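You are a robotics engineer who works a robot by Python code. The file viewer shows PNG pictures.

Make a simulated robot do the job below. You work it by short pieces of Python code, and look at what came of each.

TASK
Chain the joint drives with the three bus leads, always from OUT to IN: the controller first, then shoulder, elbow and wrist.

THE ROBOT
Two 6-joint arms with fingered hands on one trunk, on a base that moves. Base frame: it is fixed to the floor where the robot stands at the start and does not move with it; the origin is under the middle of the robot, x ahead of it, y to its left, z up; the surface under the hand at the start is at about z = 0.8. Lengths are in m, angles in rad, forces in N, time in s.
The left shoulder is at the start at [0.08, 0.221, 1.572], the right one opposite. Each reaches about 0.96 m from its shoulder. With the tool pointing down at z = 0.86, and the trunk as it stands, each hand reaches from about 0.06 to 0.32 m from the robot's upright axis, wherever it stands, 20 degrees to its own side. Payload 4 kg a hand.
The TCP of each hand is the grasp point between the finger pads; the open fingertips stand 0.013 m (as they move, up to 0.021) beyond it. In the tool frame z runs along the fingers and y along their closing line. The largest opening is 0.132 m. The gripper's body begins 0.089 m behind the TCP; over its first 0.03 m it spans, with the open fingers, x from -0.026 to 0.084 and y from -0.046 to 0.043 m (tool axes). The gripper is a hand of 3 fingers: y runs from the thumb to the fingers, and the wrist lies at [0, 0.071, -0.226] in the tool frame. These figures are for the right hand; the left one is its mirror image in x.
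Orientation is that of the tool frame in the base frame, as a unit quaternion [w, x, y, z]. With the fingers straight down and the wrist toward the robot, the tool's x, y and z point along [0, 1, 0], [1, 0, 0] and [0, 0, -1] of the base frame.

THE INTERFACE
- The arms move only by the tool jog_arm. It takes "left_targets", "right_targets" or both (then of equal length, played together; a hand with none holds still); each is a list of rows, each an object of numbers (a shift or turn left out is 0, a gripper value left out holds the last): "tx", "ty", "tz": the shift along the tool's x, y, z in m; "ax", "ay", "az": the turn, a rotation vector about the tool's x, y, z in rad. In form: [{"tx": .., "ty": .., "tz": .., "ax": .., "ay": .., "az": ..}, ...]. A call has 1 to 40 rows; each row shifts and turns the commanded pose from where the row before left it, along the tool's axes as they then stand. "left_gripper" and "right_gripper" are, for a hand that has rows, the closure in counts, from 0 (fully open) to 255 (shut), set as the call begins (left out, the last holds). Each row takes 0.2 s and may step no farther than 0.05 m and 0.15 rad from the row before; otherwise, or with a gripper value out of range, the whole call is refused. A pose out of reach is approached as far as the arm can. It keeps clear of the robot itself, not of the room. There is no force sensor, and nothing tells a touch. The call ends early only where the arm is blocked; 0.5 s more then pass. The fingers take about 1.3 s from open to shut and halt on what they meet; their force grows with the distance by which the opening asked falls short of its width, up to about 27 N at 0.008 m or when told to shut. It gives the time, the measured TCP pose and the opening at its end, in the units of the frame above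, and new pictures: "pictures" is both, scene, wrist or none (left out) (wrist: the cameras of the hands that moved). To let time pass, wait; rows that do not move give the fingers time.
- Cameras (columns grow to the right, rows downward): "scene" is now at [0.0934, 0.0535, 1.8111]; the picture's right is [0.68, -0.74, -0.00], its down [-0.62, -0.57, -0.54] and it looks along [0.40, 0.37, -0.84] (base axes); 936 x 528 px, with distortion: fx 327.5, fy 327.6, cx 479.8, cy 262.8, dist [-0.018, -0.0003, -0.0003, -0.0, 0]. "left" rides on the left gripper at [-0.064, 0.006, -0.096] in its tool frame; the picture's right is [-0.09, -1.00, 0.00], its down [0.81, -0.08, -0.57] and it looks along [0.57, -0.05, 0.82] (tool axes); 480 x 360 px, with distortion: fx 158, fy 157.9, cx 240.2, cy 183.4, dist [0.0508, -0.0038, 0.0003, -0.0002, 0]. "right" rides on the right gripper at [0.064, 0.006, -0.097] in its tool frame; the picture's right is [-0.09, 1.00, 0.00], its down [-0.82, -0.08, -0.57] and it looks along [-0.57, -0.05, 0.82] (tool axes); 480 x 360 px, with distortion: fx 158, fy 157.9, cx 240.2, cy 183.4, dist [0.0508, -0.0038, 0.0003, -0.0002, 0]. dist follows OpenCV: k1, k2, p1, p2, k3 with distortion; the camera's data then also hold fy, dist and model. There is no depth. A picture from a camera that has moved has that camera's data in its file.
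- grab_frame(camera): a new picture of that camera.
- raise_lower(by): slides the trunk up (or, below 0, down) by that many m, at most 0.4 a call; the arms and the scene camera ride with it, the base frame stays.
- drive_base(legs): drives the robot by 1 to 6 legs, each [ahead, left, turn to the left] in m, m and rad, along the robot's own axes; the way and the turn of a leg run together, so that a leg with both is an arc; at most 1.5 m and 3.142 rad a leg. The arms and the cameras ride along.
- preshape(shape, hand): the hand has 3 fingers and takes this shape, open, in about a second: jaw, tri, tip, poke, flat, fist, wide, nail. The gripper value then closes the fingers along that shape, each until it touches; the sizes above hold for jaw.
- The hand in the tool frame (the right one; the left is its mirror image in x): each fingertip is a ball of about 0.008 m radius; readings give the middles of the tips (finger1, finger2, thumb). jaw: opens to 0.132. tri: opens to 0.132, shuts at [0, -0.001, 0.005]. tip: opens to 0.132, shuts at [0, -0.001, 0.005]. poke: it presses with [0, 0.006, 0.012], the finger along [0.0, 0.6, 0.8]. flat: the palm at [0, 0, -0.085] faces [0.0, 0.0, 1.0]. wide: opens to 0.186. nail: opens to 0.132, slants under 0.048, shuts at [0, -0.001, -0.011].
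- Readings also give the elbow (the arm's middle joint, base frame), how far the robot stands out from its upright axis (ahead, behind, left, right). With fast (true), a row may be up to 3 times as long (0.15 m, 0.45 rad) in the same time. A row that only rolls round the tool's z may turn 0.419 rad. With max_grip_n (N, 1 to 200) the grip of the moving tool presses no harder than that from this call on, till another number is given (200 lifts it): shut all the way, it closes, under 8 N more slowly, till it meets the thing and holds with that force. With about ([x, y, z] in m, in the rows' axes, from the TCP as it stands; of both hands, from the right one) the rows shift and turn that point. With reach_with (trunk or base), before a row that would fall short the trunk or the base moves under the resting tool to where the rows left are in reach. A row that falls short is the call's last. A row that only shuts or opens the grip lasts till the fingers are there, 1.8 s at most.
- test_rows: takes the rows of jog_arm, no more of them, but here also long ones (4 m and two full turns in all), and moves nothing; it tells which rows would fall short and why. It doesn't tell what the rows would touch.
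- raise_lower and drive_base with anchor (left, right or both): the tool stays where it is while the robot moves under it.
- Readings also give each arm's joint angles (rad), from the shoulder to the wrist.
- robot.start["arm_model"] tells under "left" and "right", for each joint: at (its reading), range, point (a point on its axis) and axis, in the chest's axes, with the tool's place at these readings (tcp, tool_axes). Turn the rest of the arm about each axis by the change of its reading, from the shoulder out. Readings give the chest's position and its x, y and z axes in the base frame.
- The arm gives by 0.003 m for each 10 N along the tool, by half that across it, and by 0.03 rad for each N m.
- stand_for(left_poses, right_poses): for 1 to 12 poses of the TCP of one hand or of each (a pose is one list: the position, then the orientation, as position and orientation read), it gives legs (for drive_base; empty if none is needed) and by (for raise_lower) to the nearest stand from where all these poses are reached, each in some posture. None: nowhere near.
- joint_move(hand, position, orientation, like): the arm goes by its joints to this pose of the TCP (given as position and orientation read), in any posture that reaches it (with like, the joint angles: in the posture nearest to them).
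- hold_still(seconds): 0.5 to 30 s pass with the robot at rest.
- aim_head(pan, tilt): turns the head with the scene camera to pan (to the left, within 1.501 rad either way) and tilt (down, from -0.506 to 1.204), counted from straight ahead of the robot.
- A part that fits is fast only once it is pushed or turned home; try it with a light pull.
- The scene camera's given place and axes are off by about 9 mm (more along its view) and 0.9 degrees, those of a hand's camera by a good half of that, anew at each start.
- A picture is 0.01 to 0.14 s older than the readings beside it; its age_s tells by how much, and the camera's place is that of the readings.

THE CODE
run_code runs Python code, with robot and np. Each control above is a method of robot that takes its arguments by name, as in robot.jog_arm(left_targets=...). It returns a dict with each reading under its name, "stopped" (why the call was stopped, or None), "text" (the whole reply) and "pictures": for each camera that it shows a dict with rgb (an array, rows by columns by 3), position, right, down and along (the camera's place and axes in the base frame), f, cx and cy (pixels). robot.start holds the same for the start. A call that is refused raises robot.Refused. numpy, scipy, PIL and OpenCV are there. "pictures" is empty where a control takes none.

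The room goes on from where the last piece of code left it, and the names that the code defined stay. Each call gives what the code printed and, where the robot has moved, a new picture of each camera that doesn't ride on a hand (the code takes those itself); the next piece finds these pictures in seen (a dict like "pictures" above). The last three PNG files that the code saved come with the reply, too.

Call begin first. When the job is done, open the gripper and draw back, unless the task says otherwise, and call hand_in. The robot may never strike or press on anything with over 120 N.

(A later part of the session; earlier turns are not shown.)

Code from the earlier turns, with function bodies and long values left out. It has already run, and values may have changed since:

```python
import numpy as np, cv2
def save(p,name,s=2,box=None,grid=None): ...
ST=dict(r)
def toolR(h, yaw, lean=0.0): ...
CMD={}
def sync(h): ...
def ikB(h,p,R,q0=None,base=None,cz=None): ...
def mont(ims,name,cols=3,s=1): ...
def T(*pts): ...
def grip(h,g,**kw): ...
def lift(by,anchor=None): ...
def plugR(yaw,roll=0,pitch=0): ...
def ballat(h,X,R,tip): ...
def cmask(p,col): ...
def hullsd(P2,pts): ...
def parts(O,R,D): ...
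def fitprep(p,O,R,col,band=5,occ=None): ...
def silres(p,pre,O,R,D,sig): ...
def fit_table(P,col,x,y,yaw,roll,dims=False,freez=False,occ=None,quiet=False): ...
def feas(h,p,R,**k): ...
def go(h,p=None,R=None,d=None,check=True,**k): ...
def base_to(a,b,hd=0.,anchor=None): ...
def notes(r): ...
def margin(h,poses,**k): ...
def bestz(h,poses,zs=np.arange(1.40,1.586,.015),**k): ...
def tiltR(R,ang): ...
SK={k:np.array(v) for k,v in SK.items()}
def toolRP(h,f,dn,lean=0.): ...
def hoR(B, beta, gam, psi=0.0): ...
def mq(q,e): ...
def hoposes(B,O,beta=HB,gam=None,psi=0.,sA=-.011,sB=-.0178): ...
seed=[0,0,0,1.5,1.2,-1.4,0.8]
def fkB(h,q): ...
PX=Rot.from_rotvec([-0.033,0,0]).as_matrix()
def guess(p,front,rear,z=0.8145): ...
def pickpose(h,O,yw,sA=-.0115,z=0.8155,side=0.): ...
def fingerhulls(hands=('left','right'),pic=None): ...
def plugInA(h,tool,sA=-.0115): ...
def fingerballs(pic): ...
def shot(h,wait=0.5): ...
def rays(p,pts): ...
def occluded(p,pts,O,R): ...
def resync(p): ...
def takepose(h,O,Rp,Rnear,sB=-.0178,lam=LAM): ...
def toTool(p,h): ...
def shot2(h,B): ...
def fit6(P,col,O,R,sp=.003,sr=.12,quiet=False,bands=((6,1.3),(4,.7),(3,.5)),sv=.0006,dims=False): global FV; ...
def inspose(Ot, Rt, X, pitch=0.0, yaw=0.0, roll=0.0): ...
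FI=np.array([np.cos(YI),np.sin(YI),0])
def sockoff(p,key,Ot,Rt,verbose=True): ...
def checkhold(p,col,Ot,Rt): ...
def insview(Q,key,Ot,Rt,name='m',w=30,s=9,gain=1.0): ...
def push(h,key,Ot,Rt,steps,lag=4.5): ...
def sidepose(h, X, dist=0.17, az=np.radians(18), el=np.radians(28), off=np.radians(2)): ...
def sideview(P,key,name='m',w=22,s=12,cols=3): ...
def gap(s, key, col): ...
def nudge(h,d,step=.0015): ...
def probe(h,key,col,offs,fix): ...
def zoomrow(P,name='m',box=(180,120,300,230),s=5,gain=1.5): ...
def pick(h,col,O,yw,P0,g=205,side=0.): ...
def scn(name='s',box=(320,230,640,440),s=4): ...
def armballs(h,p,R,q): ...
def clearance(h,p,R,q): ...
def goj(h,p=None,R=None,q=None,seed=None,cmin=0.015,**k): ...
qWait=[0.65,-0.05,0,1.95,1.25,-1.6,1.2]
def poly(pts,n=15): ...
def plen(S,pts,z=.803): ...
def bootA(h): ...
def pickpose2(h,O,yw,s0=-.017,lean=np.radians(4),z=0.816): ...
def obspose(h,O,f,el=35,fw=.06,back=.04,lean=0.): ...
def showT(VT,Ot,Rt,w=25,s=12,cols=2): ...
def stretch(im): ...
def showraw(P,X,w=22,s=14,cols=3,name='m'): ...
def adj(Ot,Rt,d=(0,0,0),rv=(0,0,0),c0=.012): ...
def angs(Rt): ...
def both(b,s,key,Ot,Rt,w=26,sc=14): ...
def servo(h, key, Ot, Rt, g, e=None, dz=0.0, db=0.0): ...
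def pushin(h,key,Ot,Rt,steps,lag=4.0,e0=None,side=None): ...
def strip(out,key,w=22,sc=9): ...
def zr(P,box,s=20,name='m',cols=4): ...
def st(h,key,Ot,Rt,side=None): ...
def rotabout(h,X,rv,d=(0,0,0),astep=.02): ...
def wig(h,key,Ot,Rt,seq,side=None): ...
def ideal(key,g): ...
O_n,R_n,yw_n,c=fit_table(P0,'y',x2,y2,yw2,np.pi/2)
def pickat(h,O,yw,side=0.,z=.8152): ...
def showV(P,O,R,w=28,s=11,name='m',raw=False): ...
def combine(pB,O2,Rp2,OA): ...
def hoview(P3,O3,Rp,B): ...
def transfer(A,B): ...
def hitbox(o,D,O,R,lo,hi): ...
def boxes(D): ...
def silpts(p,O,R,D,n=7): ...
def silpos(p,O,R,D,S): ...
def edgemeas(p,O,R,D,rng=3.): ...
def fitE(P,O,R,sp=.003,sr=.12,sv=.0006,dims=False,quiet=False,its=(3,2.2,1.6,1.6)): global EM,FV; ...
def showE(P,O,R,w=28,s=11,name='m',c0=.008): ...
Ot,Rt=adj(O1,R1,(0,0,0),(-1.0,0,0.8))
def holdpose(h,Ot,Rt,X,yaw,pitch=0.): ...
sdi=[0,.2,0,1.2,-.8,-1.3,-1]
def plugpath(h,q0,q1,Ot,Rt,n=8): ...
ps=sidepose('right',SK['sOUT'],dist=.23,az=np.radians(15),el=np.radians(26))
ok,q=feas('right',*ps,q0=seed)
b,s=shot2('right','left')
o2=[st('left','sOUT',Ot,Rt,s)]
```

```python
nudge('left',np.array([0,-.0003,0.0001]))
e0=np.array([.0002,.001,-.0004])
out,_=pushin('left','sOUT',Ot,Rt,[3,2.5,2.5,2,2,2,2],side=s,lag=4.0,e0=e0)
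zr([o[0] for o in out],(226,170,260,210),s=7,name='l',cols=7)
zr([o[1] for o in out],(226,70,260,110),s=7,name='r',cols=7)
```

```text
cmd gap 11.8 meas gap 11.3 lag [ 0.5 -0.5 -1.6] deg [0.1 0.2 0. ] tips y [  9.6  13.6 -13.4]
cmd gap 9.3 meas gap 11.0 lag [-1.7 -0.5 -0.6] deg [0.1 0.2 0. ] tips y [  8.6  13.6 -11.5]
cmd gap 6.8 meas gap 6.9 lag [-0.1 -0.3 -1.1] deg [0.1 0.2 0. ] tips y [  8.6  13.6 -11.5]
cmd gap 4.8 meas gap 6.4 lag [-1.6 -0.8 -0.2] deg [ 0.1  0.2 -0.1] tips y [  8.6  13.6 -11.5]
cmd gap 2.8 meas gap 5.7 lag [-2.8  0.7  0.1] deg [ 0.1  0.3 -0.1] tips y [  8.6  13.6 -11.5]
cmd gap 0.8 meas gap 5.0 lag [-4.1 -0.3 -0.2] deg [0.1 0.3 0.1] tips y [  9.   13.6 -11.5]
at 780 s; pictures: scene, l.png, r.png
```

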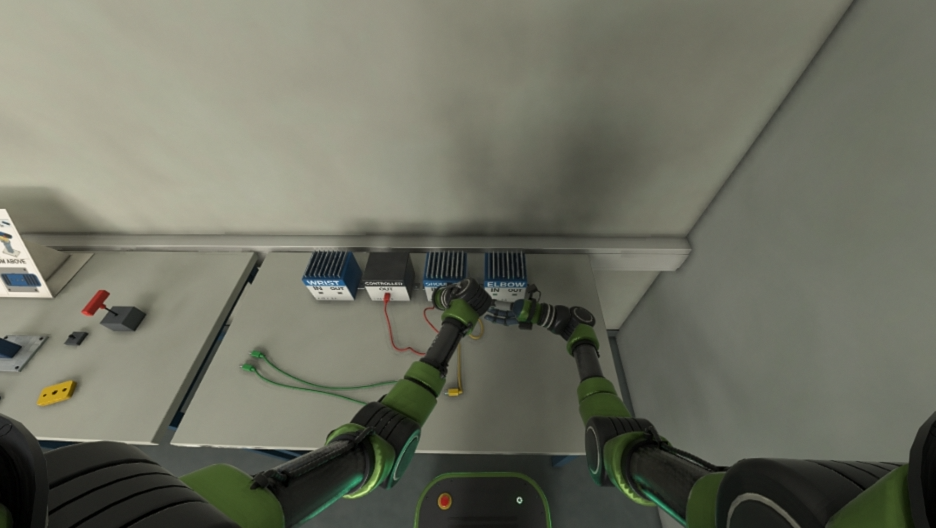

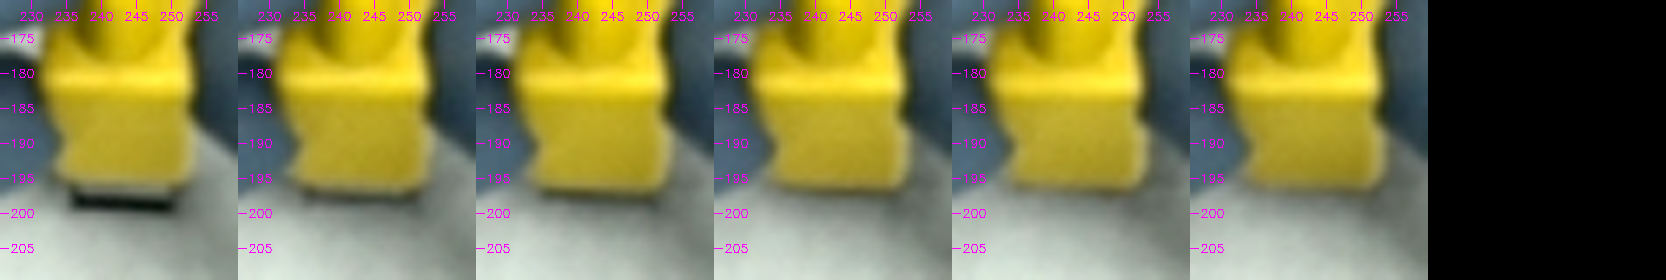

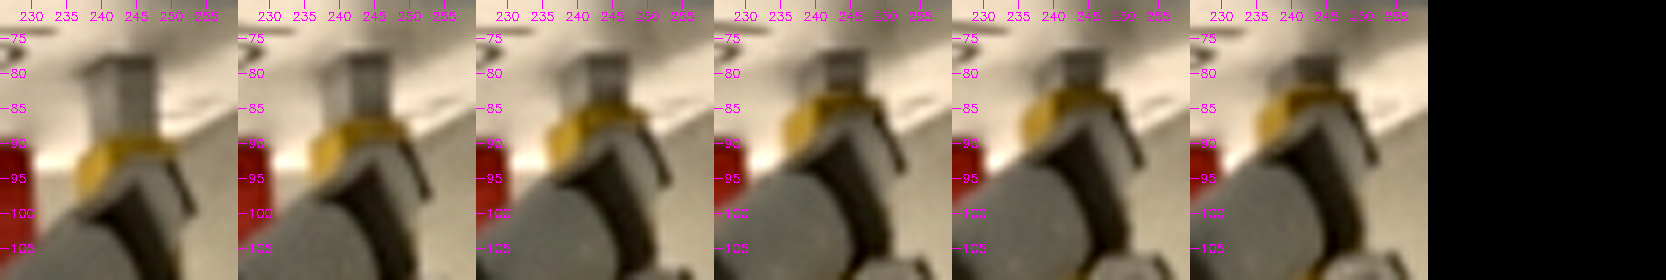

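```python
def home(h,key,Ot,Rt,e0,side,maxlag=9.0):
    o=[]
    for k in range(8):
        out,_=pushin(h,key,Ot,Rt,[1.5],side=side,lag=99,e0=e0);o+=out
        t,R=out[0][0]['tool'];g=((SK[key]-t-R@Ot)@FI)*1000;l=-(t-CMD[h][0]-e0)[0]*1000
        if l>maxlag-1.2 or (g<1.2 and l>5): break
    if g>1.2: o+=wig(h,key,Ot,Rt,[('y',2),('y',-2)],side)
    return o
out=home('left','sOUT',Ot,Rt,e0,s)
zr([o[0] for o in out],(226,160,260,210),s=7,name='l',cols=8)
zr([o[1] for o in out],(226,70,260,110),s=7,name='r',cols=8)
```

```text
cmd gap -0.7 meas gap 3.5 lag [-4.2 -0.6 -1. ] deg [-0.   0.1 -0. ] tips y [  9.   13.6 -11.5]
cmd gap -2.2 meas gap 1.5 lag [-3.7  0.3 -1.3] deg [ 0.1  0.2 -0. ] tips y [  9.   13.6 -11.5]
cmd gap -3.7 meas gap -0.1 lag [-3.5 -0.8 -1. ] deg [ 0.1  0.4 -0. ] tips y [  9.   13.6 -11.5]
cmd gap -5.2 meas gap 0.0 lag [-5.2 -0.4 -1. ] deg [ 0.1  0.4 -0. ] tips y [  9.   13.6 -11.5]
at 784 s; pictures: scene, l.png, r.png
```

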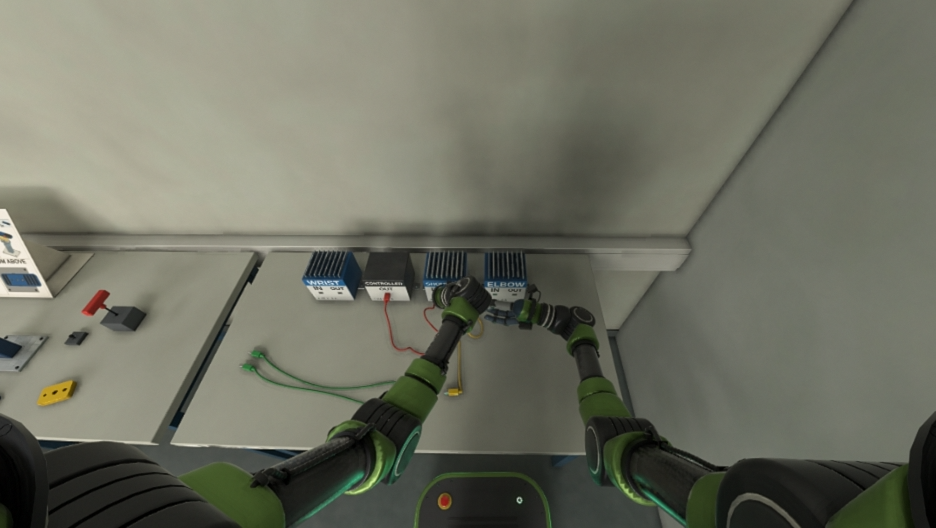

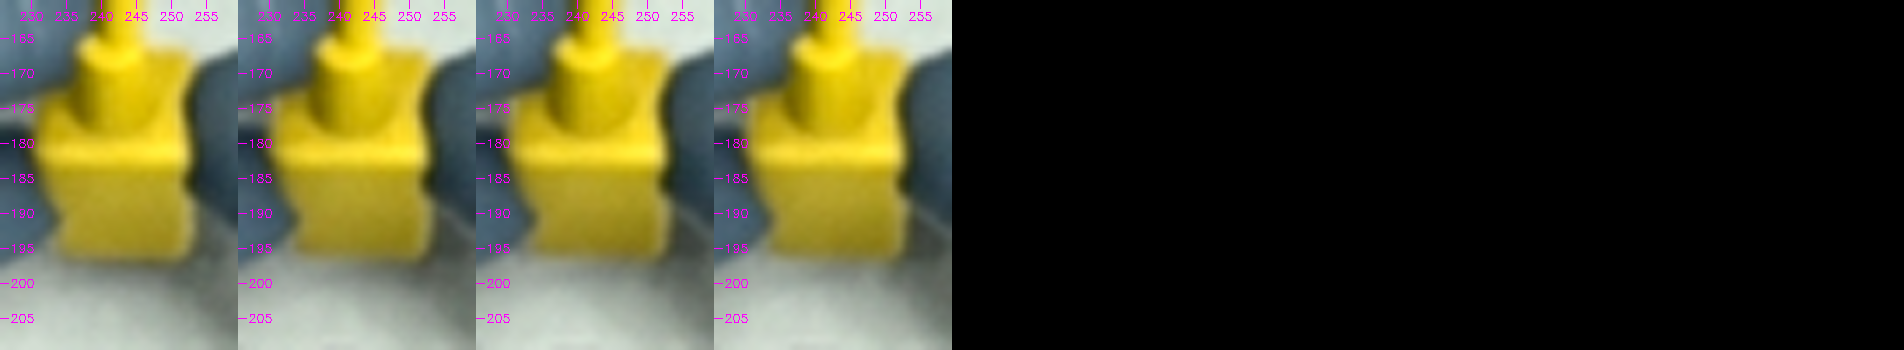

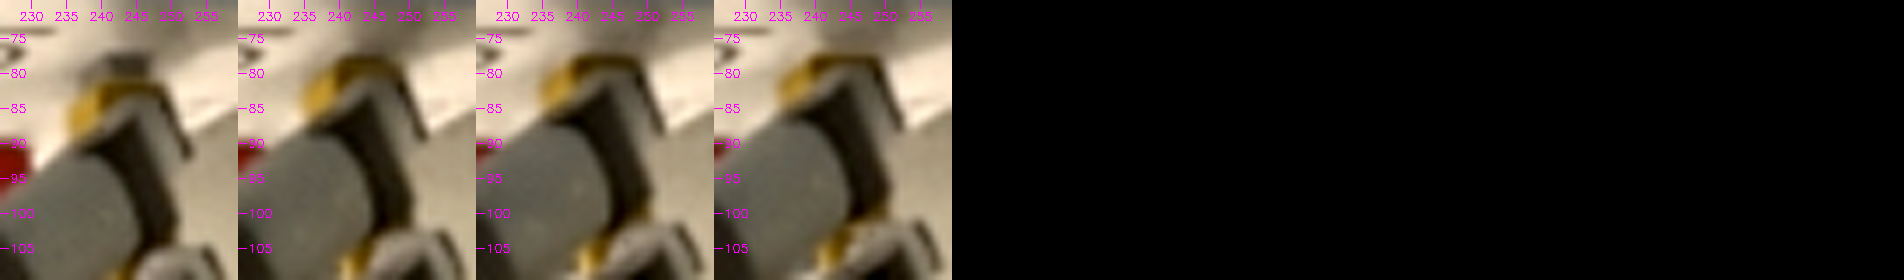

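```python
def finish(h,key,col,Ot,Rt,e0,side):
    o='right' if h=='left' else 'left'
    p=shot(h,0);l=p['tool'][0]-CMD[h][0]-e0;nudge(h,l*[.95,.5,.5]);st(h,key,Ot,Rt)
    nudge(h,-FI*.003);st(h,key,Ot,Rt);nudge(h,FI*.0035);st(h,key,Ot,Rt)
    grip(h,215);grip(h,198)
    R=CMD[h][1];go(h,d=-R[:,2]*.035,step=.008)
    b,s=shot2(o,h);print('gap',gap(s,key,col));showraw([s,b],SK[key]-FI*.016,w=26,s=14);return b,s
b,s=finish('left','sOUT','y',Ot,Rt,e0,s)
```

```text
front at (f,b,z) [-0.3 -1.2  0.1] lag [-0.4  1.4 -0.6] tips y [  8.8  13.6 -11.5]
front at (f,b,z) [ 0.1 -1.8  0.3] lag [ 3.   0.7 -0.5] tips y [  8.8  13.4 -11.5]
front at (f,b,z) [-0.1 -2.1  0.3] lag [-0.7  0.5 -0.4] tips y [  8.9  12.2 -11.5]
left grip 215 w 0.0211 [[-0.0113, 0.0188, 0.0051], [0.0114, 0.0195, 0.0051], [-0.0003, -0.0204, 0.0046]]
left grip 198 w 0.0287 [[-0.0128, 0.0222, 0.0048], [0.0124, 0.0229, 0.0044], [-0.0001, -0.0235, 0.0041]]
left at [ 0.9259 -0.0019  0.8772] err mm [-0.4 -0.1 -2.4] deg [0.06 0.1  0.01] w 0.0288 q [-0.44  0.24  0.    1.38 -0.8  -1.47 -1.03]
gap 0.9
at 792 s; pictures: scene, m.png
```

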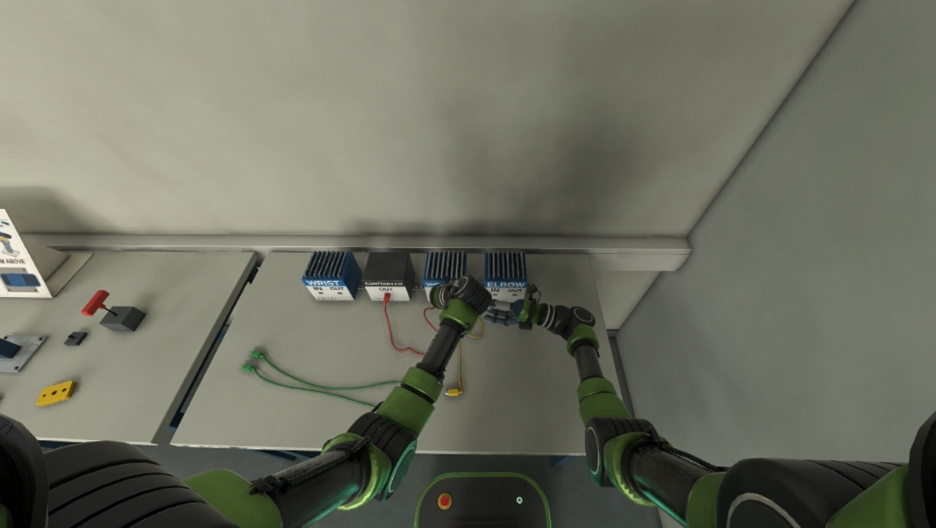

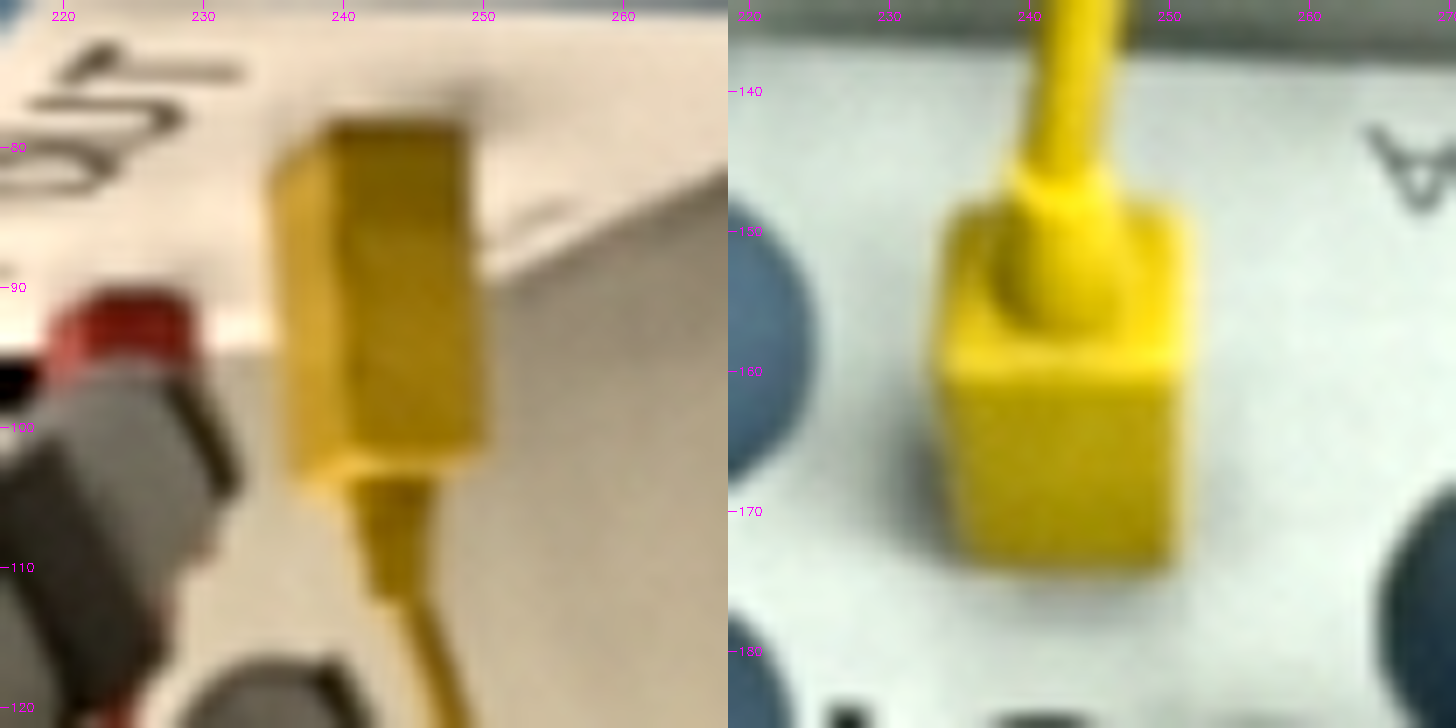

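```python
go('right',d=[-.01,-.06,.05])
goj('right',q=qWait)
R=CMD['left'][1];go('left',d=-R[:,2]*.07)
lift(1.55-ST['chest position'][2])
base_to(.23,-.05,0)
b=shot('left');save(b,'l',s=2)
goj('left',q=qWait)
S=scn(box=(380,250,580,420),s=5)
```

```text
right at [ 0.8625 -0.1599  0.9536] err mm [ 1.4  0.6 -0.5] deg [-0.06 -0.16 -0.28] w 0.0127 q [ 0.21  0.13  0.    1.25  1.81 -1.6   1.26]
 clearance (arm,boxes,top,wall) [0.065 0.066 0.124 0.246] start [0.059 0.066 0.121 0.245]
right at [ 0.8413 -0.4121  1.0245] err [1.1 1.1 1.2] [-0.02 -0.    0.03] w 0.0127 q [ 0.65 -0.06  0.    1.96  1.25 -1.6   1.2 ]
left at [0.894  0.0045 0.9406] err mm [ 0.1  1.8 -0.9] deg [ 0.2   0.06 -0.08] w 0.0289 q [-0.46  0.16  0.    1.66 -0.8  -1.63 -1.17]
chest z 1.5465 left [0.8927 0.0042 1.031 ] right [ 0.8407 -0.4106  1.1154]
base [ 0.2324 -0.0477  0.0077]
 clearance (arm,boxes,top,wall) [0.276 0.119 0.216 0.286] start [0.257 0.143 0.225 0.322]
left at [0.7597 0.2839 1.116 ] err [-2.7  1.   1. ] [-0.19 -0.38 -0.23] w 0.0289 q [ 0.66 -0.06  0.    1.97  1.26 -1.61  1.2 ]
at 810 s; pictures: scene, l.png, s.png
```

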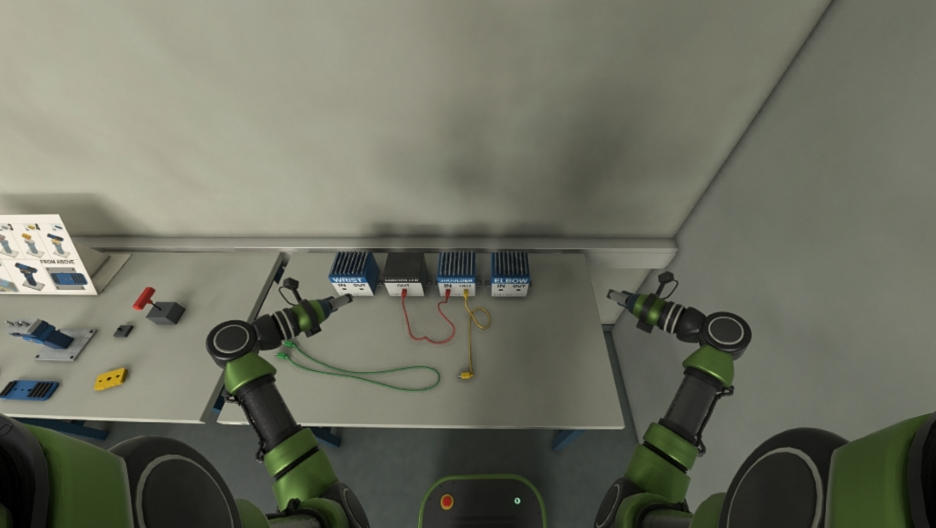

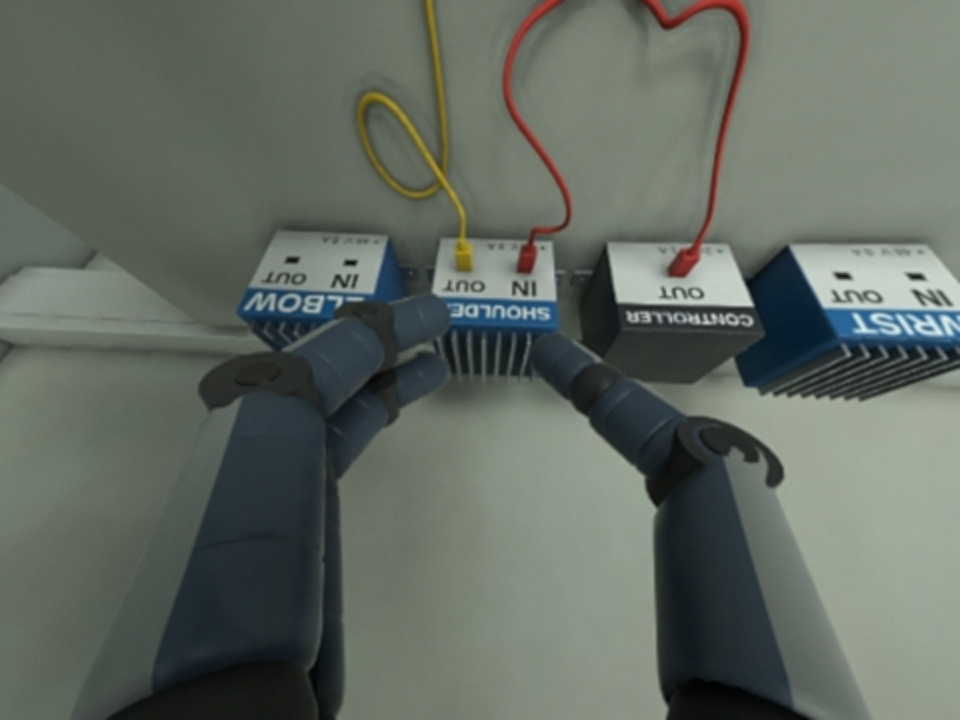

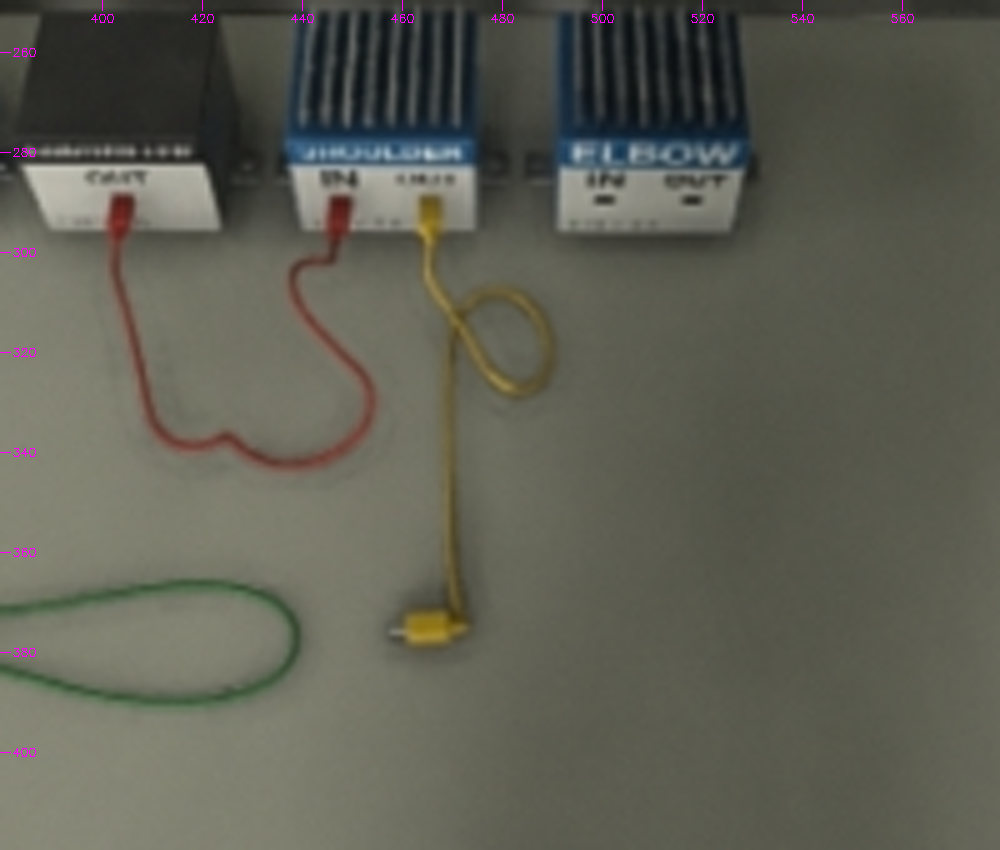

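```python
print(O_n,yw_n,guess(S,(461,375.5),(470,375)))
sdl=[-.3,.4,0,1.1,0,-1.7,.8]
ps=[pickpose('left',O_n,yw_n),pickpose('left',O_n,yw_n,z=.87)]
for a in(.17,.2,.23,.26):
    for b_ in(-.1,-.05,0.):
        z,m=bestz('left',ps,base=(a,b_,0),seed=sdl);print(a,b_,round(z,3),round(m,3),ikB('left',*ps[0],q0=sdl,base=(a,b_,0),cz=z)[0].round(2))
for a,oa in((.23,.72),(.26,.74),(.28,.76)):
  for kw in({},dict(beta=np.radians(30),gam=np.radians(52))):
    f,HP=hoposes('right',np.array([oa,-.04,.97]),**kw);print(a,oa,kw,[(h,*feas(h,*HP[h],q0=seed,base=(a,-.04,0))) for h in HP])
```

```text
[0.6849 0.0024 0.8084] 1.4869987586804916 (np.float64(0.6936607123810674), np.float64(0.004555309776718648), np.float64(1.6294265503455096))
0.17 -0.1 1.535 0.009 [-0.26  0.61  0.    0.43  0.11 -1.7   0.15]
0.17 -0.05 1.52 0.002 [-0.35  0.65  0.    0.4   0.17 -1.7   0.23]
0.17 0.0 1.505 -0.111 [-0.44  0.77  0.    0.21  0.22 -1.62  0.29]
0.2 -0.1 1.565 0.044 [-0.28  0.56  0.    0.41  0.12 -1.63  0.16]
0.2 -0.05 1.55 0.04 [-0.37  0.59  0.    0.4   0.18 -1.64  0.24]
0.2 0.0 1.52 0.005 [-0.46  0.58  0.    0.53  0.23 -1.74  0.34]
0.23 -0.1 1.58 0.073 [-0.3   0.44  0.    0.57  0.13 -1.66  0.18]
0.23 -0.05 1.565 0.061 [-0.4   0.47  0.    0.57  0.19 -1.68  0.27]
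0.23 0.0 1.55 0.065 [-0.49  0.53  0.    0.51  0.25 -1.67  0.35]
0.26 -0.1 1.58 0.037 [-0.32  0.3   0.    0.79  0.15 -1.74  0.21]
0.26 -0.05 1.58 0.078 [-0.42  0.38  0.    0.67  0.21 -1.68  0.29]
0.26 0.0 1.565 0.081 [-0.52  0.44  0.    0.62  0.27 -1.68  0.38]
0.23 0.72 {} [('left', np.True_, array([-0.0002, -0.0399,  0.    ,  1.3404,  1.557 , -1.539 ,  0.4318])), ('right', np.True_, array([-0.0849,  0.1207,  0.    ,  1.4318,  1.2258, -1.6854,  1.0471]))]
0.23 0.72 {'beta': np.float64(0.5235987755982988), 'gam': np.float64(0.9075712110370514)} [('left', np.True_, array([ 0.0173,  0.0582,  0.    ,  1.2495,  1.5919, -1.6123,  0.7886])), ('right', np.True_, array([-0.0917,  0.269 ,  0.    ,  1.2296,  1.2472, -1.7339,  1.3493]))]
0.26 0.74 {} [('left', np.True_, array([-0.0002, -0.067 ,  0.    ,  1.3692,  1.557 , -1.5391,  0.4335])), ('right', np.True_, array([-0.087 ,  0.0929,  0.    ,  1.466 ,  1.2266, -1.6857,  1.0539]))]
0.26 0.74 {'beta': np.float64(0.5235987755982988), 'gam': np.float64(0.9075712110370514)} [('left', np.True_, array([ 0.0177,  0.0297,  0.    ,  1.2829,  1.5919, -1.6126,  0.7935])), ('right', np.True_, array([-0.0936,  0.2388,  0.    ,  1.2716,  1.2493, -1.7358,  1.3612]))]
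0.28 0.76 {} [('left', np.True_, array([-0.0002, -0.067 ,  0.    ,  1.3692,  1.557 , -1.5391,  0.4335])), ('right', np.True_, array([-0.087 ,  0.0929,  0.    ,  1.466 ,  1.2266, -1.6857,  1.0539]))]
0.28 0.76 {'beta': np.float64(0.5235987755982988), 'gam': np.float64(0.9075712110370514)} [('left', np.True_, array([ 0.0177,  0.0297,  0.    ,  1.2829,  1.5919, -1.6126,  0.7935])), ('right', np.True_, array([-0.0936,  0.2388,  0.    ,  1.2716,  1.2493, -1.7358,  1.3612]))]
at 810 s; pictures: none, as the robot has not moved
```

```python
base_to(.25,-.05,0);lift(1.572-ST['chest position'][2])
grip('left',205)
p,R=pickpose('left',O_n,1.5,z=.862);print(feas('left',p,R,q0=sdl))
ok,q1=feas('left',p,R,q0=sdl);q2=q1+[0,-.08,0,.35,0,-.1,0];print(fkB('left',q2)[0])
goj('left',q=q2)
goj('left',p,R,seed=sdl)
P0=[shot('left')];save(P0[0],'l',s=2);resync(P0[0])
O,R,yw,c=fit_table(P0,'y',O_n[0],O_n[1],1.55,np.pi/2)
O,R=fitE(P0,O,R,sp=[.002,.0002,.002],sr=[.1,.1,.01],sv=.0001);print(O,R.round(2));showE(P0,O,R,s=14)
```

```text
base [ 0.2522 -0.0525 -0.0073]
chest z 1.5697 left [0.7811 0.2792 1.1415] right [ 0.7794 -0.3909  1.1408]
left grip 205 w 0.0245 [[-0.0114, 0.0194, 0.0054], [0.0119, 0.0197, 0.0053], [-0.0002, -0.0196, 0.0042]]
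(np.True_, array([-0.3996,  0.2615,  0.    ,  1.0366,  0.2187, -1.9298,  0.3429]))
[ 0.7154 -0.0223  0.9354]
 clearance (arm,boxes,top,wall) [0.261 0.155 0.129 0.342] start [0.321 0.243 0.322 0.363]
['left hand out of reach, approached as far as the arm can: row 26 (row 26: joint 5 at its end (1 is at the shoulder); short by 0.006 m and 0.035 rad)', "left joints allow a turn about the tool's z of: [0.0, -2.618]"]
left at [ 0.7174 -0.0206  0.9342] err [ 2.   1.6 -1.2] [-0.94 -0.49  1.91] w 0.025 q [-0.39  0.16  0.    1.41  0.24 -2.02  0.36]
 clearance (arm,boxes,top,wall) [0.266 0.195 0.056 0.357] start [0.265 0.206 0.131 0.367]
left at [ 0.6882 -0.0074  0.8616] err [ 3.7  1.7 -0.4] [-0.9  -0.38  2.23] w 0.025 q [-0.39  0.24  0.    1.07  0.24 -1.92  0.36]
O [0.684  0.0043 0.8084] yaw 1.648 roll 1.571 pitch 0.000 rms 0.202 
fitE d [ 1.1  0.  -0.6] rot [-2.8 -0.4  0.1] sd [0.3 0.2 0.1] [1.4 0.5 0.6] views [[-0.0, 0.0, 0.0, 0.0]] n [60] rms 0.42 
[0.6834 0.0054 0.8084] [[-0.07 -0.05  1.  ]
 [ 1.   -0.01  0.07]
 [ 0.    1.    0.05]]
at 821 s; pictures: scene, l.png, m.png
```

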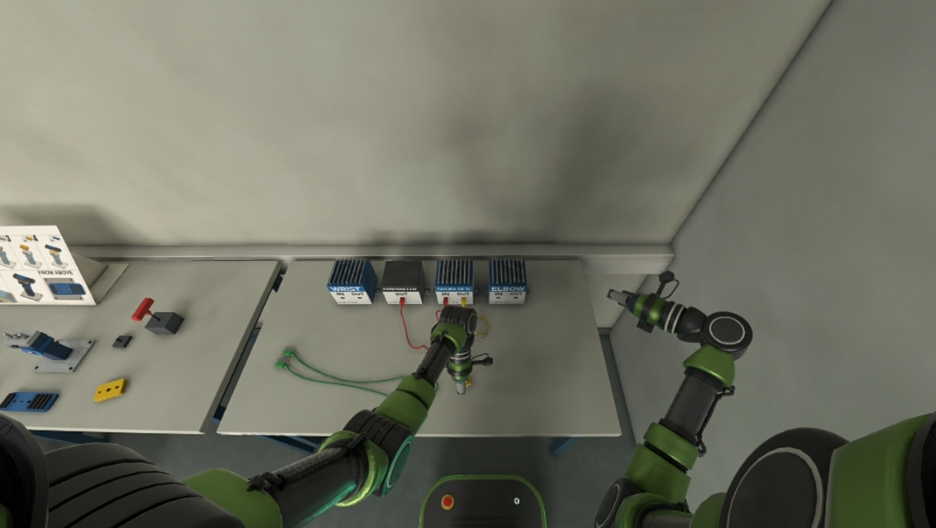

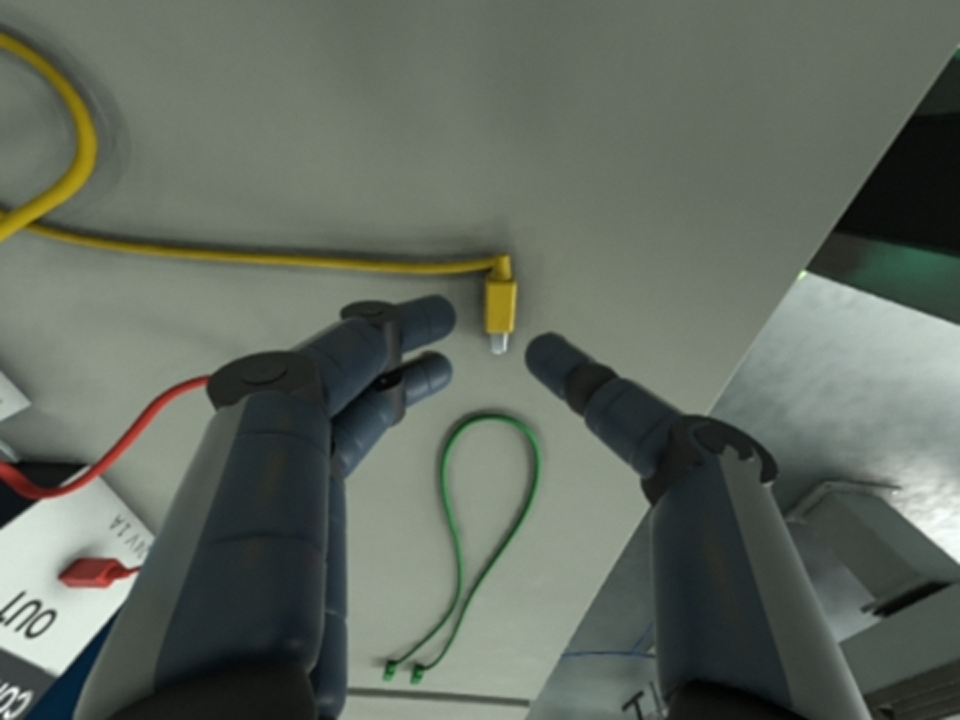

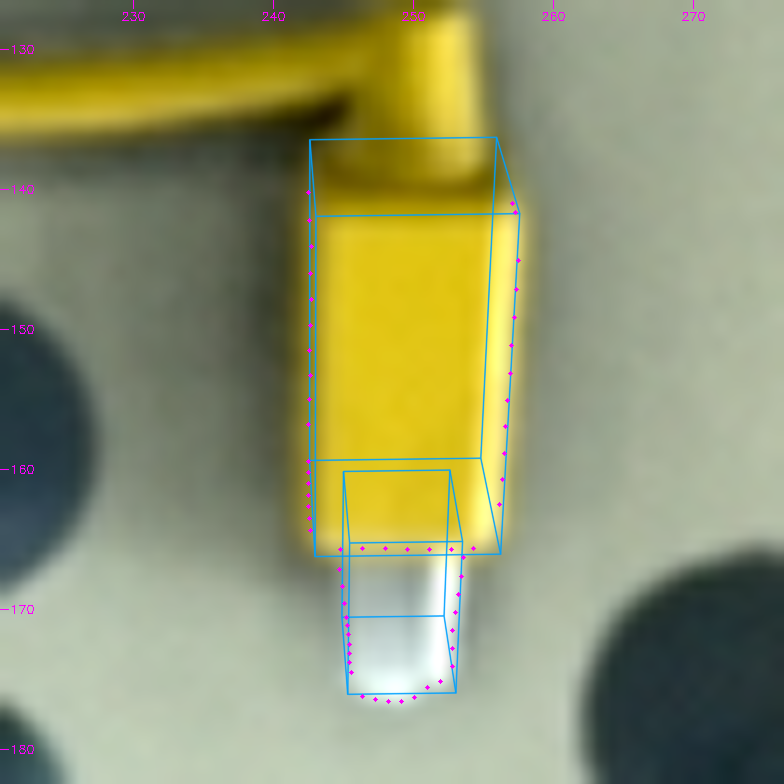

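```python
yw=np.arctan2(R[1,0],R[0,0]);print(yw)
p,Rg=pickpose('left',O,yw);go('left',p+[0,0,.018],Rg)
P1=[shot('left')];resync(P1[0])
O,R=fitE(P1,O,R,sp=[.002,.0002,.002],sr=[.05,.05,.01],sv=.0001);yw=np.arctan2(R[1,0],R[0,0]);print(O,yw)
P=pickat('left',O+R[:,0]*.0003,yw)
```

```text
1.6406369218568524
left at [ 0.6839 -0.0057  0.8326] err mm [-0.7  0.3 -0.9] deg [-0.19 -0.15 -0.13] w 0.025 q [-0.38  0.27  0.    0.94  0.28 -1.81  0.43]
fitE d [-0.4  0.  -1. ] rot [-0.3 -0.1  0.1] sd [0.3 0.2 0.1] [1.1 0.4 0.5] views [[-0.0, -0.0, 0.0, -0.1]] n [58] rms 0.40 
[0.6824 0.005  0.8084] 1.6394436089775413
left at [ 0.685  -0.0063  0.815 ] err mm [ 1.3 -0.1 -0.2] deg [-0.19 -0.15  0.1 ] w 0.025 q [-0.38  0.31  0.    0.82  0.28 -1.73  0.41]
left grip 255 w 0.0085 [[-0.0118, 0.0122, 0.0054], [0.0122, 0.013, 0.0046], [0.0006, -0.0138, 0.0039]]
left at [ 0.6857 -0.0066  0.8321] err mm [ 2.  -0.5  1.9] deg [-0.19 -0.15 -0.06] w 0.0082 q [-0.38  0.28  0.    0.91  0.28 -1.8   0.43]
[[-0.0118, 0.0122, 0.0054], [0.012, 0.0123, 0.0061], [0.0006, -0.0138, 0.0039]]
at 828 s; pictures: scene, m.png
```

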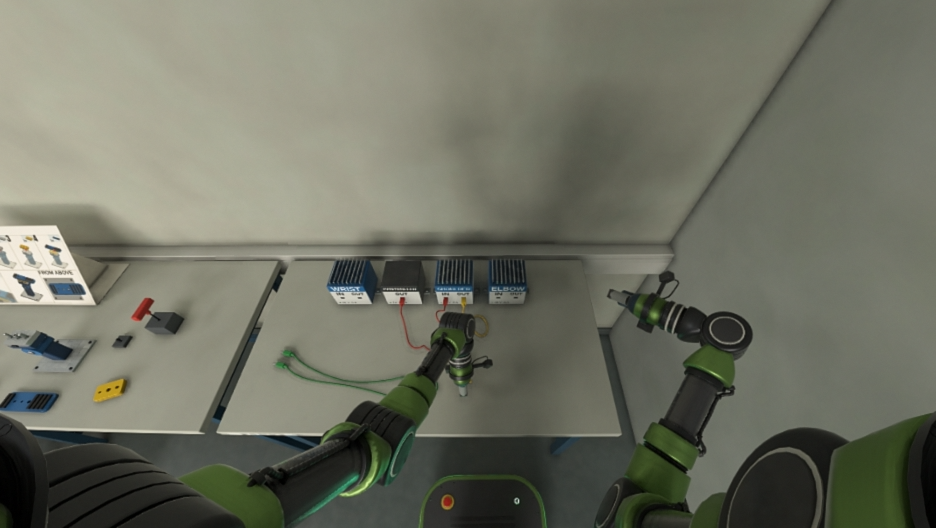

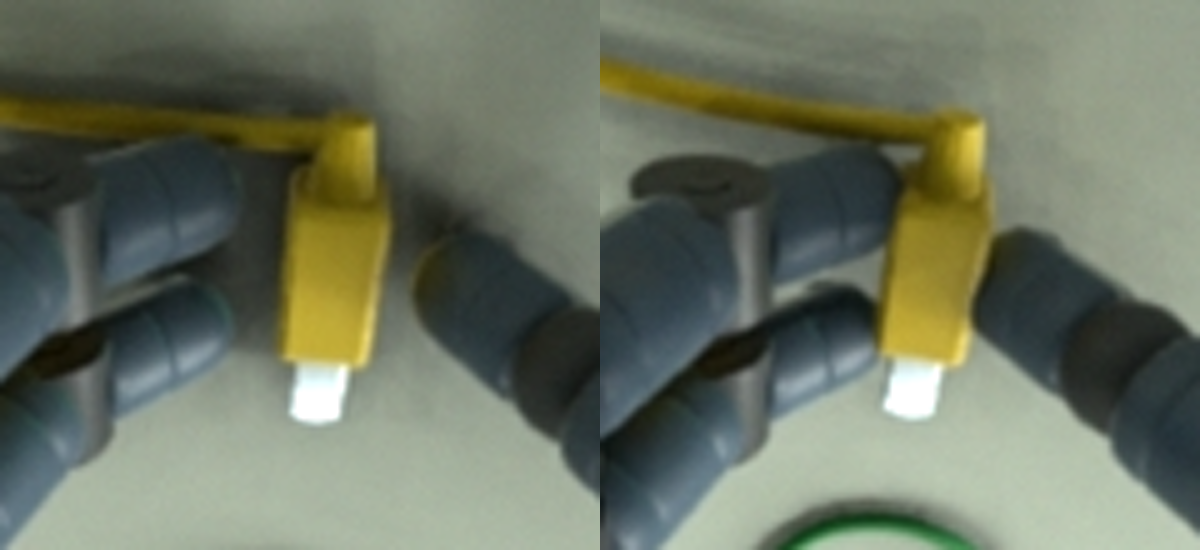

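```python
go('left',[.69,-.015,.845],toolR('left',np.radians(135),0)@PX)
go('left',[.69,-.025,.86],toolR('left',np.radians(178),0)@PX)
b0=shot('left')
Oh=np.array([.735,-.05,.97]);f,HP=hoposes('right',Oh)
goj('left',*HP['left'],seed=seed,dry=True)
goj('left',*HP['left'],seed=seed,dq=.06)
b=shot('left');mont([cv2.resize(p['rgb'],None,fx=2,fy=2) for p in(b0,b)],'l',cols=2)
```

```text
left at [ 0.6894 -0.0163  0.8458] err mm [-0.6 -1.3  0.8] deg [0.01 0.05 0.  ] w 0.0082 q [-0.32  0.19  0.    1.09  0.59 -1.6   1.03]
left at [ 0.6919 -0.027   0.8617] err mm [ 1.9 -2.   1.7] deg [0.22 0.11 0.02] w 0.0082 q [-0.34  0.04  0.    1.32  0.68 -1.22  1.68]
 clearance (arm,boxes,top,wall) [0.297 0.177 0.058 0.385] start [0.296 0.176 0.058 0.384]
path [[0.69, -0.025, 0.86], [0.689, -0.03, 0.862], [0.691, -0.036, 0.867], [0.695, -0.043, 0.877], [0.702, -0.05, 0.892], [0.711, -0.054, 0.912], [0.721, -0.055, 0.936], [0.733, -0.05, 0.965]] q [ 0.02 -0.04  0.    1.26  1.55 -1.56  0.36]
 clearance (arm,boxes,top,wall) [0.297 0.177 0.058 0.385] start [0.296 0.176 0.058 0.384]
left at [ 0.7406 -0.0463  0.9833] err [ 1.9 -1.1  2.1] [0.06 0.1  0.12] w 0.0082 q [ 0.02 -0.04  0.    1.29  1.56 -1.55  0.37]
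at 839 s; pictures: scene, l.png
```

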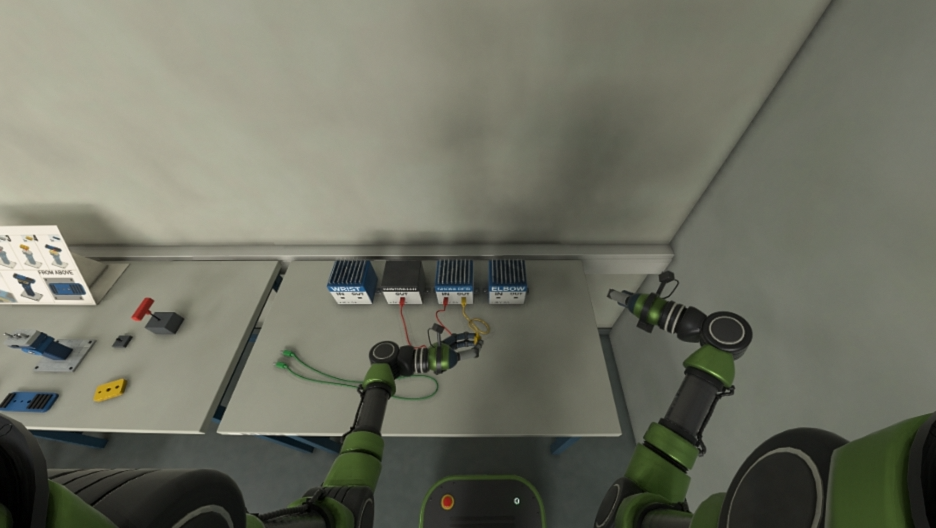

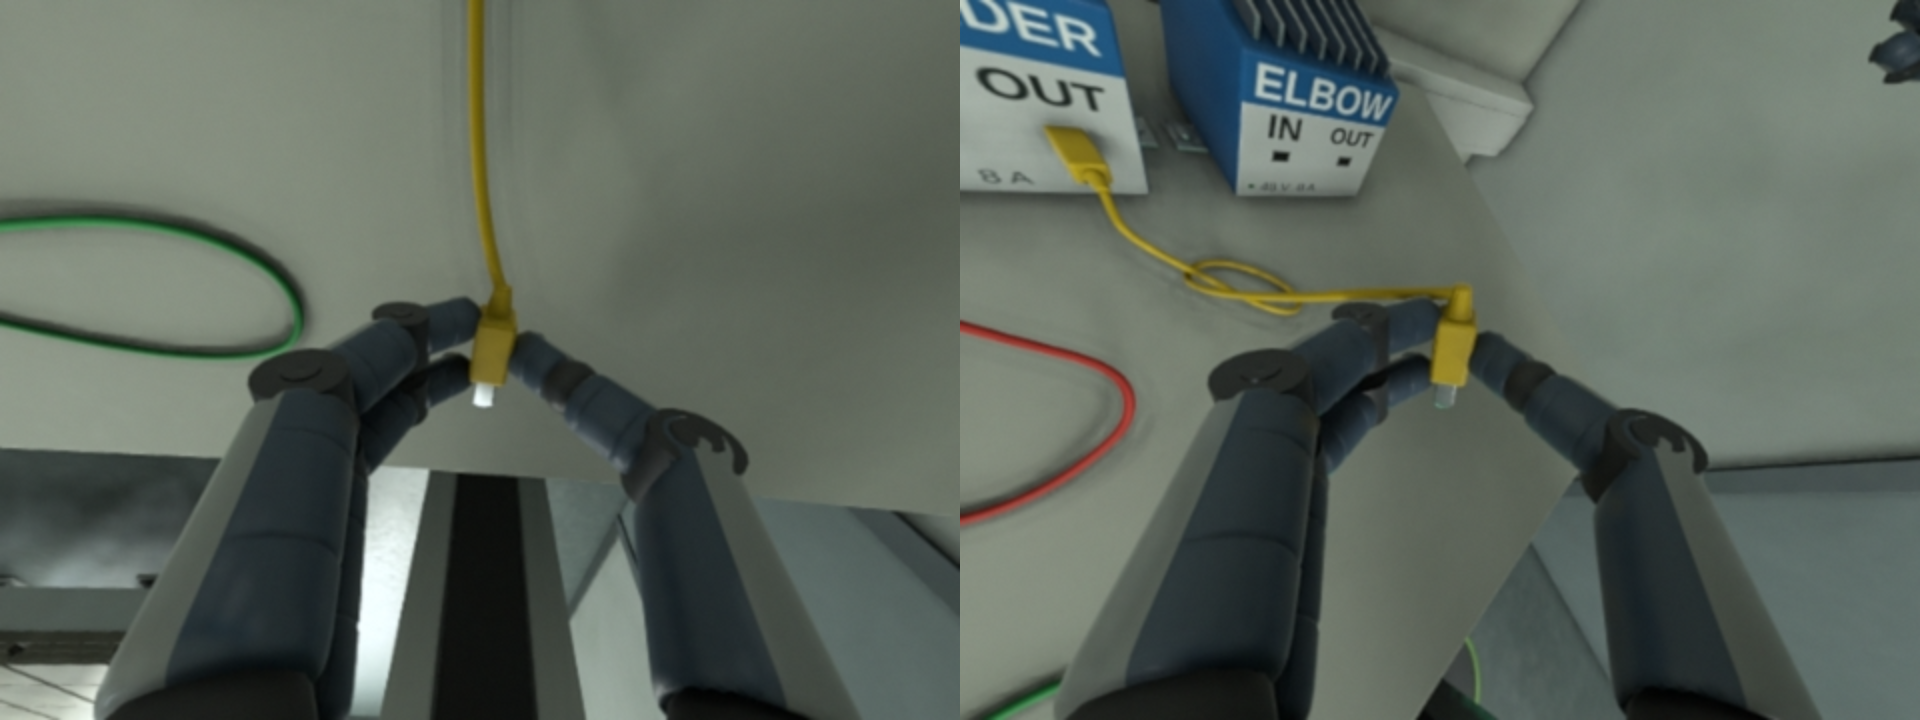

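```python
for be in(20,10,0,-10):
  for ga in(50,58,66):
    for oa,oz in((.72,.95),(.72,.92),(.70,.95)):
        f,H_=hoposes('right',np.array([oa,-.05,oz]),beta=np.radians(be),gam=np.radians(ga))
        r=[feas('left',*H_['left'],q0=seed),feas('right',*H_['right'],q0=seed),feas('right',H_['right'][0]-H_['right'][1][:,2]*.06,H_['right'][1],q0=seed),feas('left',H_['left'][0]-H_['left'][1][:,2]*.03,H_['left'][1],q0=seed)]
        if all(x[0] for x in r): print(be,ga,oa,oz,[x[1][[3,5]].round(2).tolist() for x in r],clearance('left',*H_['left'],r[0][1]).round(3))
```

```text
20 50 0.72 0.95 [[1.14, -1.6], [0.91, -1.73], [1.08, -1.84], [1.25, -1.66]] [0.317 0.184 0.132 0.369]
20 50 0.72 0.92 [[0.98, -1.59], [0.71, -1.69], [0.94, -1.81], [1.1, -1.65]] [0.32  0.171 0.102 0.369]
20 50 0.7 0.95 [[1.21, -1.6], [1.02, -1.74], [1.17, -1.85], [1.31, -1.66]] [0.314 0.201 0.132 0.389]
20 58 0.72 0.95 [[0.93, -1.72], [1.06, -1.66], [1.23, -1.78], [1.03, -1.78]] [0.325 0.174 0.126 0.364]
20 58 0.72 0.92 [[0.69, -1.73], [0.91, -1.62], [1.11, -1.74], [0.83, -1.78]] [0.334 0.163 0.096 0.364]
20 58 0.7 0.95 [[1.01, -1.72], [1.15, -1.67], [1.31, -1.78], [1.1, -1.79]] [0.32  0.192 0.126 0.384]
20 66 0.72 0.95 [[0.59, -1.86], [1.17, -1.6], [1.33, -1.72], [0.72, -1.91]] [0.334 0.164 0.116 0.359]
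20 66 0.7 0.95 [[0.73, -1.86], [1.25, -1.61], [1.41, -1.72], [0.83, -1.91]] [0.333 0.183 0.116 0.379]
10 50 0.72 0.95 [[1.09, -1.59], [0.61, -1.75], [0.78, -1.85], [1.2, -1.65]] [0.319 0.166 0.132 0.354]
10 50 0.7 0.95 [[1.17, -1.6], [0.78, -1.76], [0.91, -1.86], [1.26, -1.66]] [0.316 0.184 0.132 0.374]
10 58 0.72 0.95 [[0.88, -1.7], [0.81, -1.69], [0.96, -1.8], [0.98, -1.76]] [0.328 0.158 0.126 0.352]
10 58 0.72 0.92 [[0.62, -1.72], [0.57, -1.64], [0.8, -1.76], [0.78, -1.76]] [0.339 0.148 0.096 0.352]
10 58 0.7 0.95 [[0.97, -1.7], [0.94, -1.71], [1.07, -1.81], [1.06, -1.76]] [0.323 0.176 0.126 0.372]
10 66 0.72 0.95 [[0.54, -1.84], [0.94, -1.65], [1.08, -1.75], [0.67, -1.88]] [0.335 0.15  0.116 0.349]
10 66 0.7 0.95 [[0.69, -1.83], [1.05, -1.66], [1.18, -1.76], [0.79, -1.88]] [0.335 0.169 0.116 0.369]
0 58 0.7 0.95 [[0.92, -1.68], [0.61, -1.72], [0.72, -1.81], [1.01, -1.74]] [0.326 0.162 0.124 0.361]
0 66 0.72 0.95 [[0.45, -1.81], [0.59, -1.66], [0.7, -1.75], [0.6, -1.84]] [0.336 0.139 0.114 0.341]
0 66 0.7 0.95 [[0.64, -1.8], [0.76, -1.68], [0.86, -1.78], [0.74, -1.84]] [0.337 0.158 0.114 0.361]
at 839 s; pictures: none, as the robot has not moved
```

```python
f,HP=hoposes('right',np.array([.705,-.05,.938]),beta=np.radians(10),gam=np.radians(58))
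goj('left',*HP['left'],seed=seed,dq=.06)
grip('right',170)
pB,RB_=HP['right']
goj('right',pB-RB_[:,2]*.09,RB_,seed=seed)
go('right',pB-RB_[:,2]*.055,RB_)
P=list(shot2('left','right'));resync(P[0]);resync(P[1])
O,Rp=plugInA('left',P[1]['tool']);O,Rp=fitE(P,O,Rp,sv=[.001,.0003])
showE(P,O,Rp,s=12);mont([cv2.resize(p['rgb'],None,fx=2,fy=2) for p in P],'l',cols=2)
```

```text
clearance (arm,boxes,top,wall) [0.313 0.168 0.114 0.367] start [0.313 0.197 0.151 0.402]
left at [ 0.7187 -0.0455  0.9444] err [ 3.5 -1.1  1.1] [-0.02  0.09 -0.22] w 0.0082 q [ 0.05  0.16  0.    0.89  1.66 -1.7   0.89]
right grip 170 w 0.0431 [[0.0124, 0.0299, 0.0048], [-0.0123, 0.0301, 0.0054], [-0.0005, -0.0309, 0.0043]]
 clearance (arm,boxes,top,wall) [0.025 0.144 0.203 0.259] start [0.325 0.295 0.323 0.364]
right at [ 0.757  -0.0958  1.0182] err [ 0.  -2.4  0.6] [ 0.22 -0.07  0.18] w 0.0434 q [-0.04  0.39  0.    1.09  1.24 -1.86  1.65]
right at [ 0.7433 -0.0783  0.9919] err mm [-1.  -1.   2.6] deg [ 0.22 -0.07  0.18] w 0.0434 q [-0.07  0.37  0.    1.03  1.23 -1.8   1.6 ]
fitE d [ 0.1 -0.5  1.4] rot [-0.9  1.8 -0.1] sd [0.7 0.8 0.3] [1.3 0.5 0.8] views [[0.5, 0.1, -0.6, -0.0], [-0.1, -0.0, 0.1, -0.2]] n [26, 34] rms 0.45
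at 847 s; pictures: scene, m.png, l.png
```

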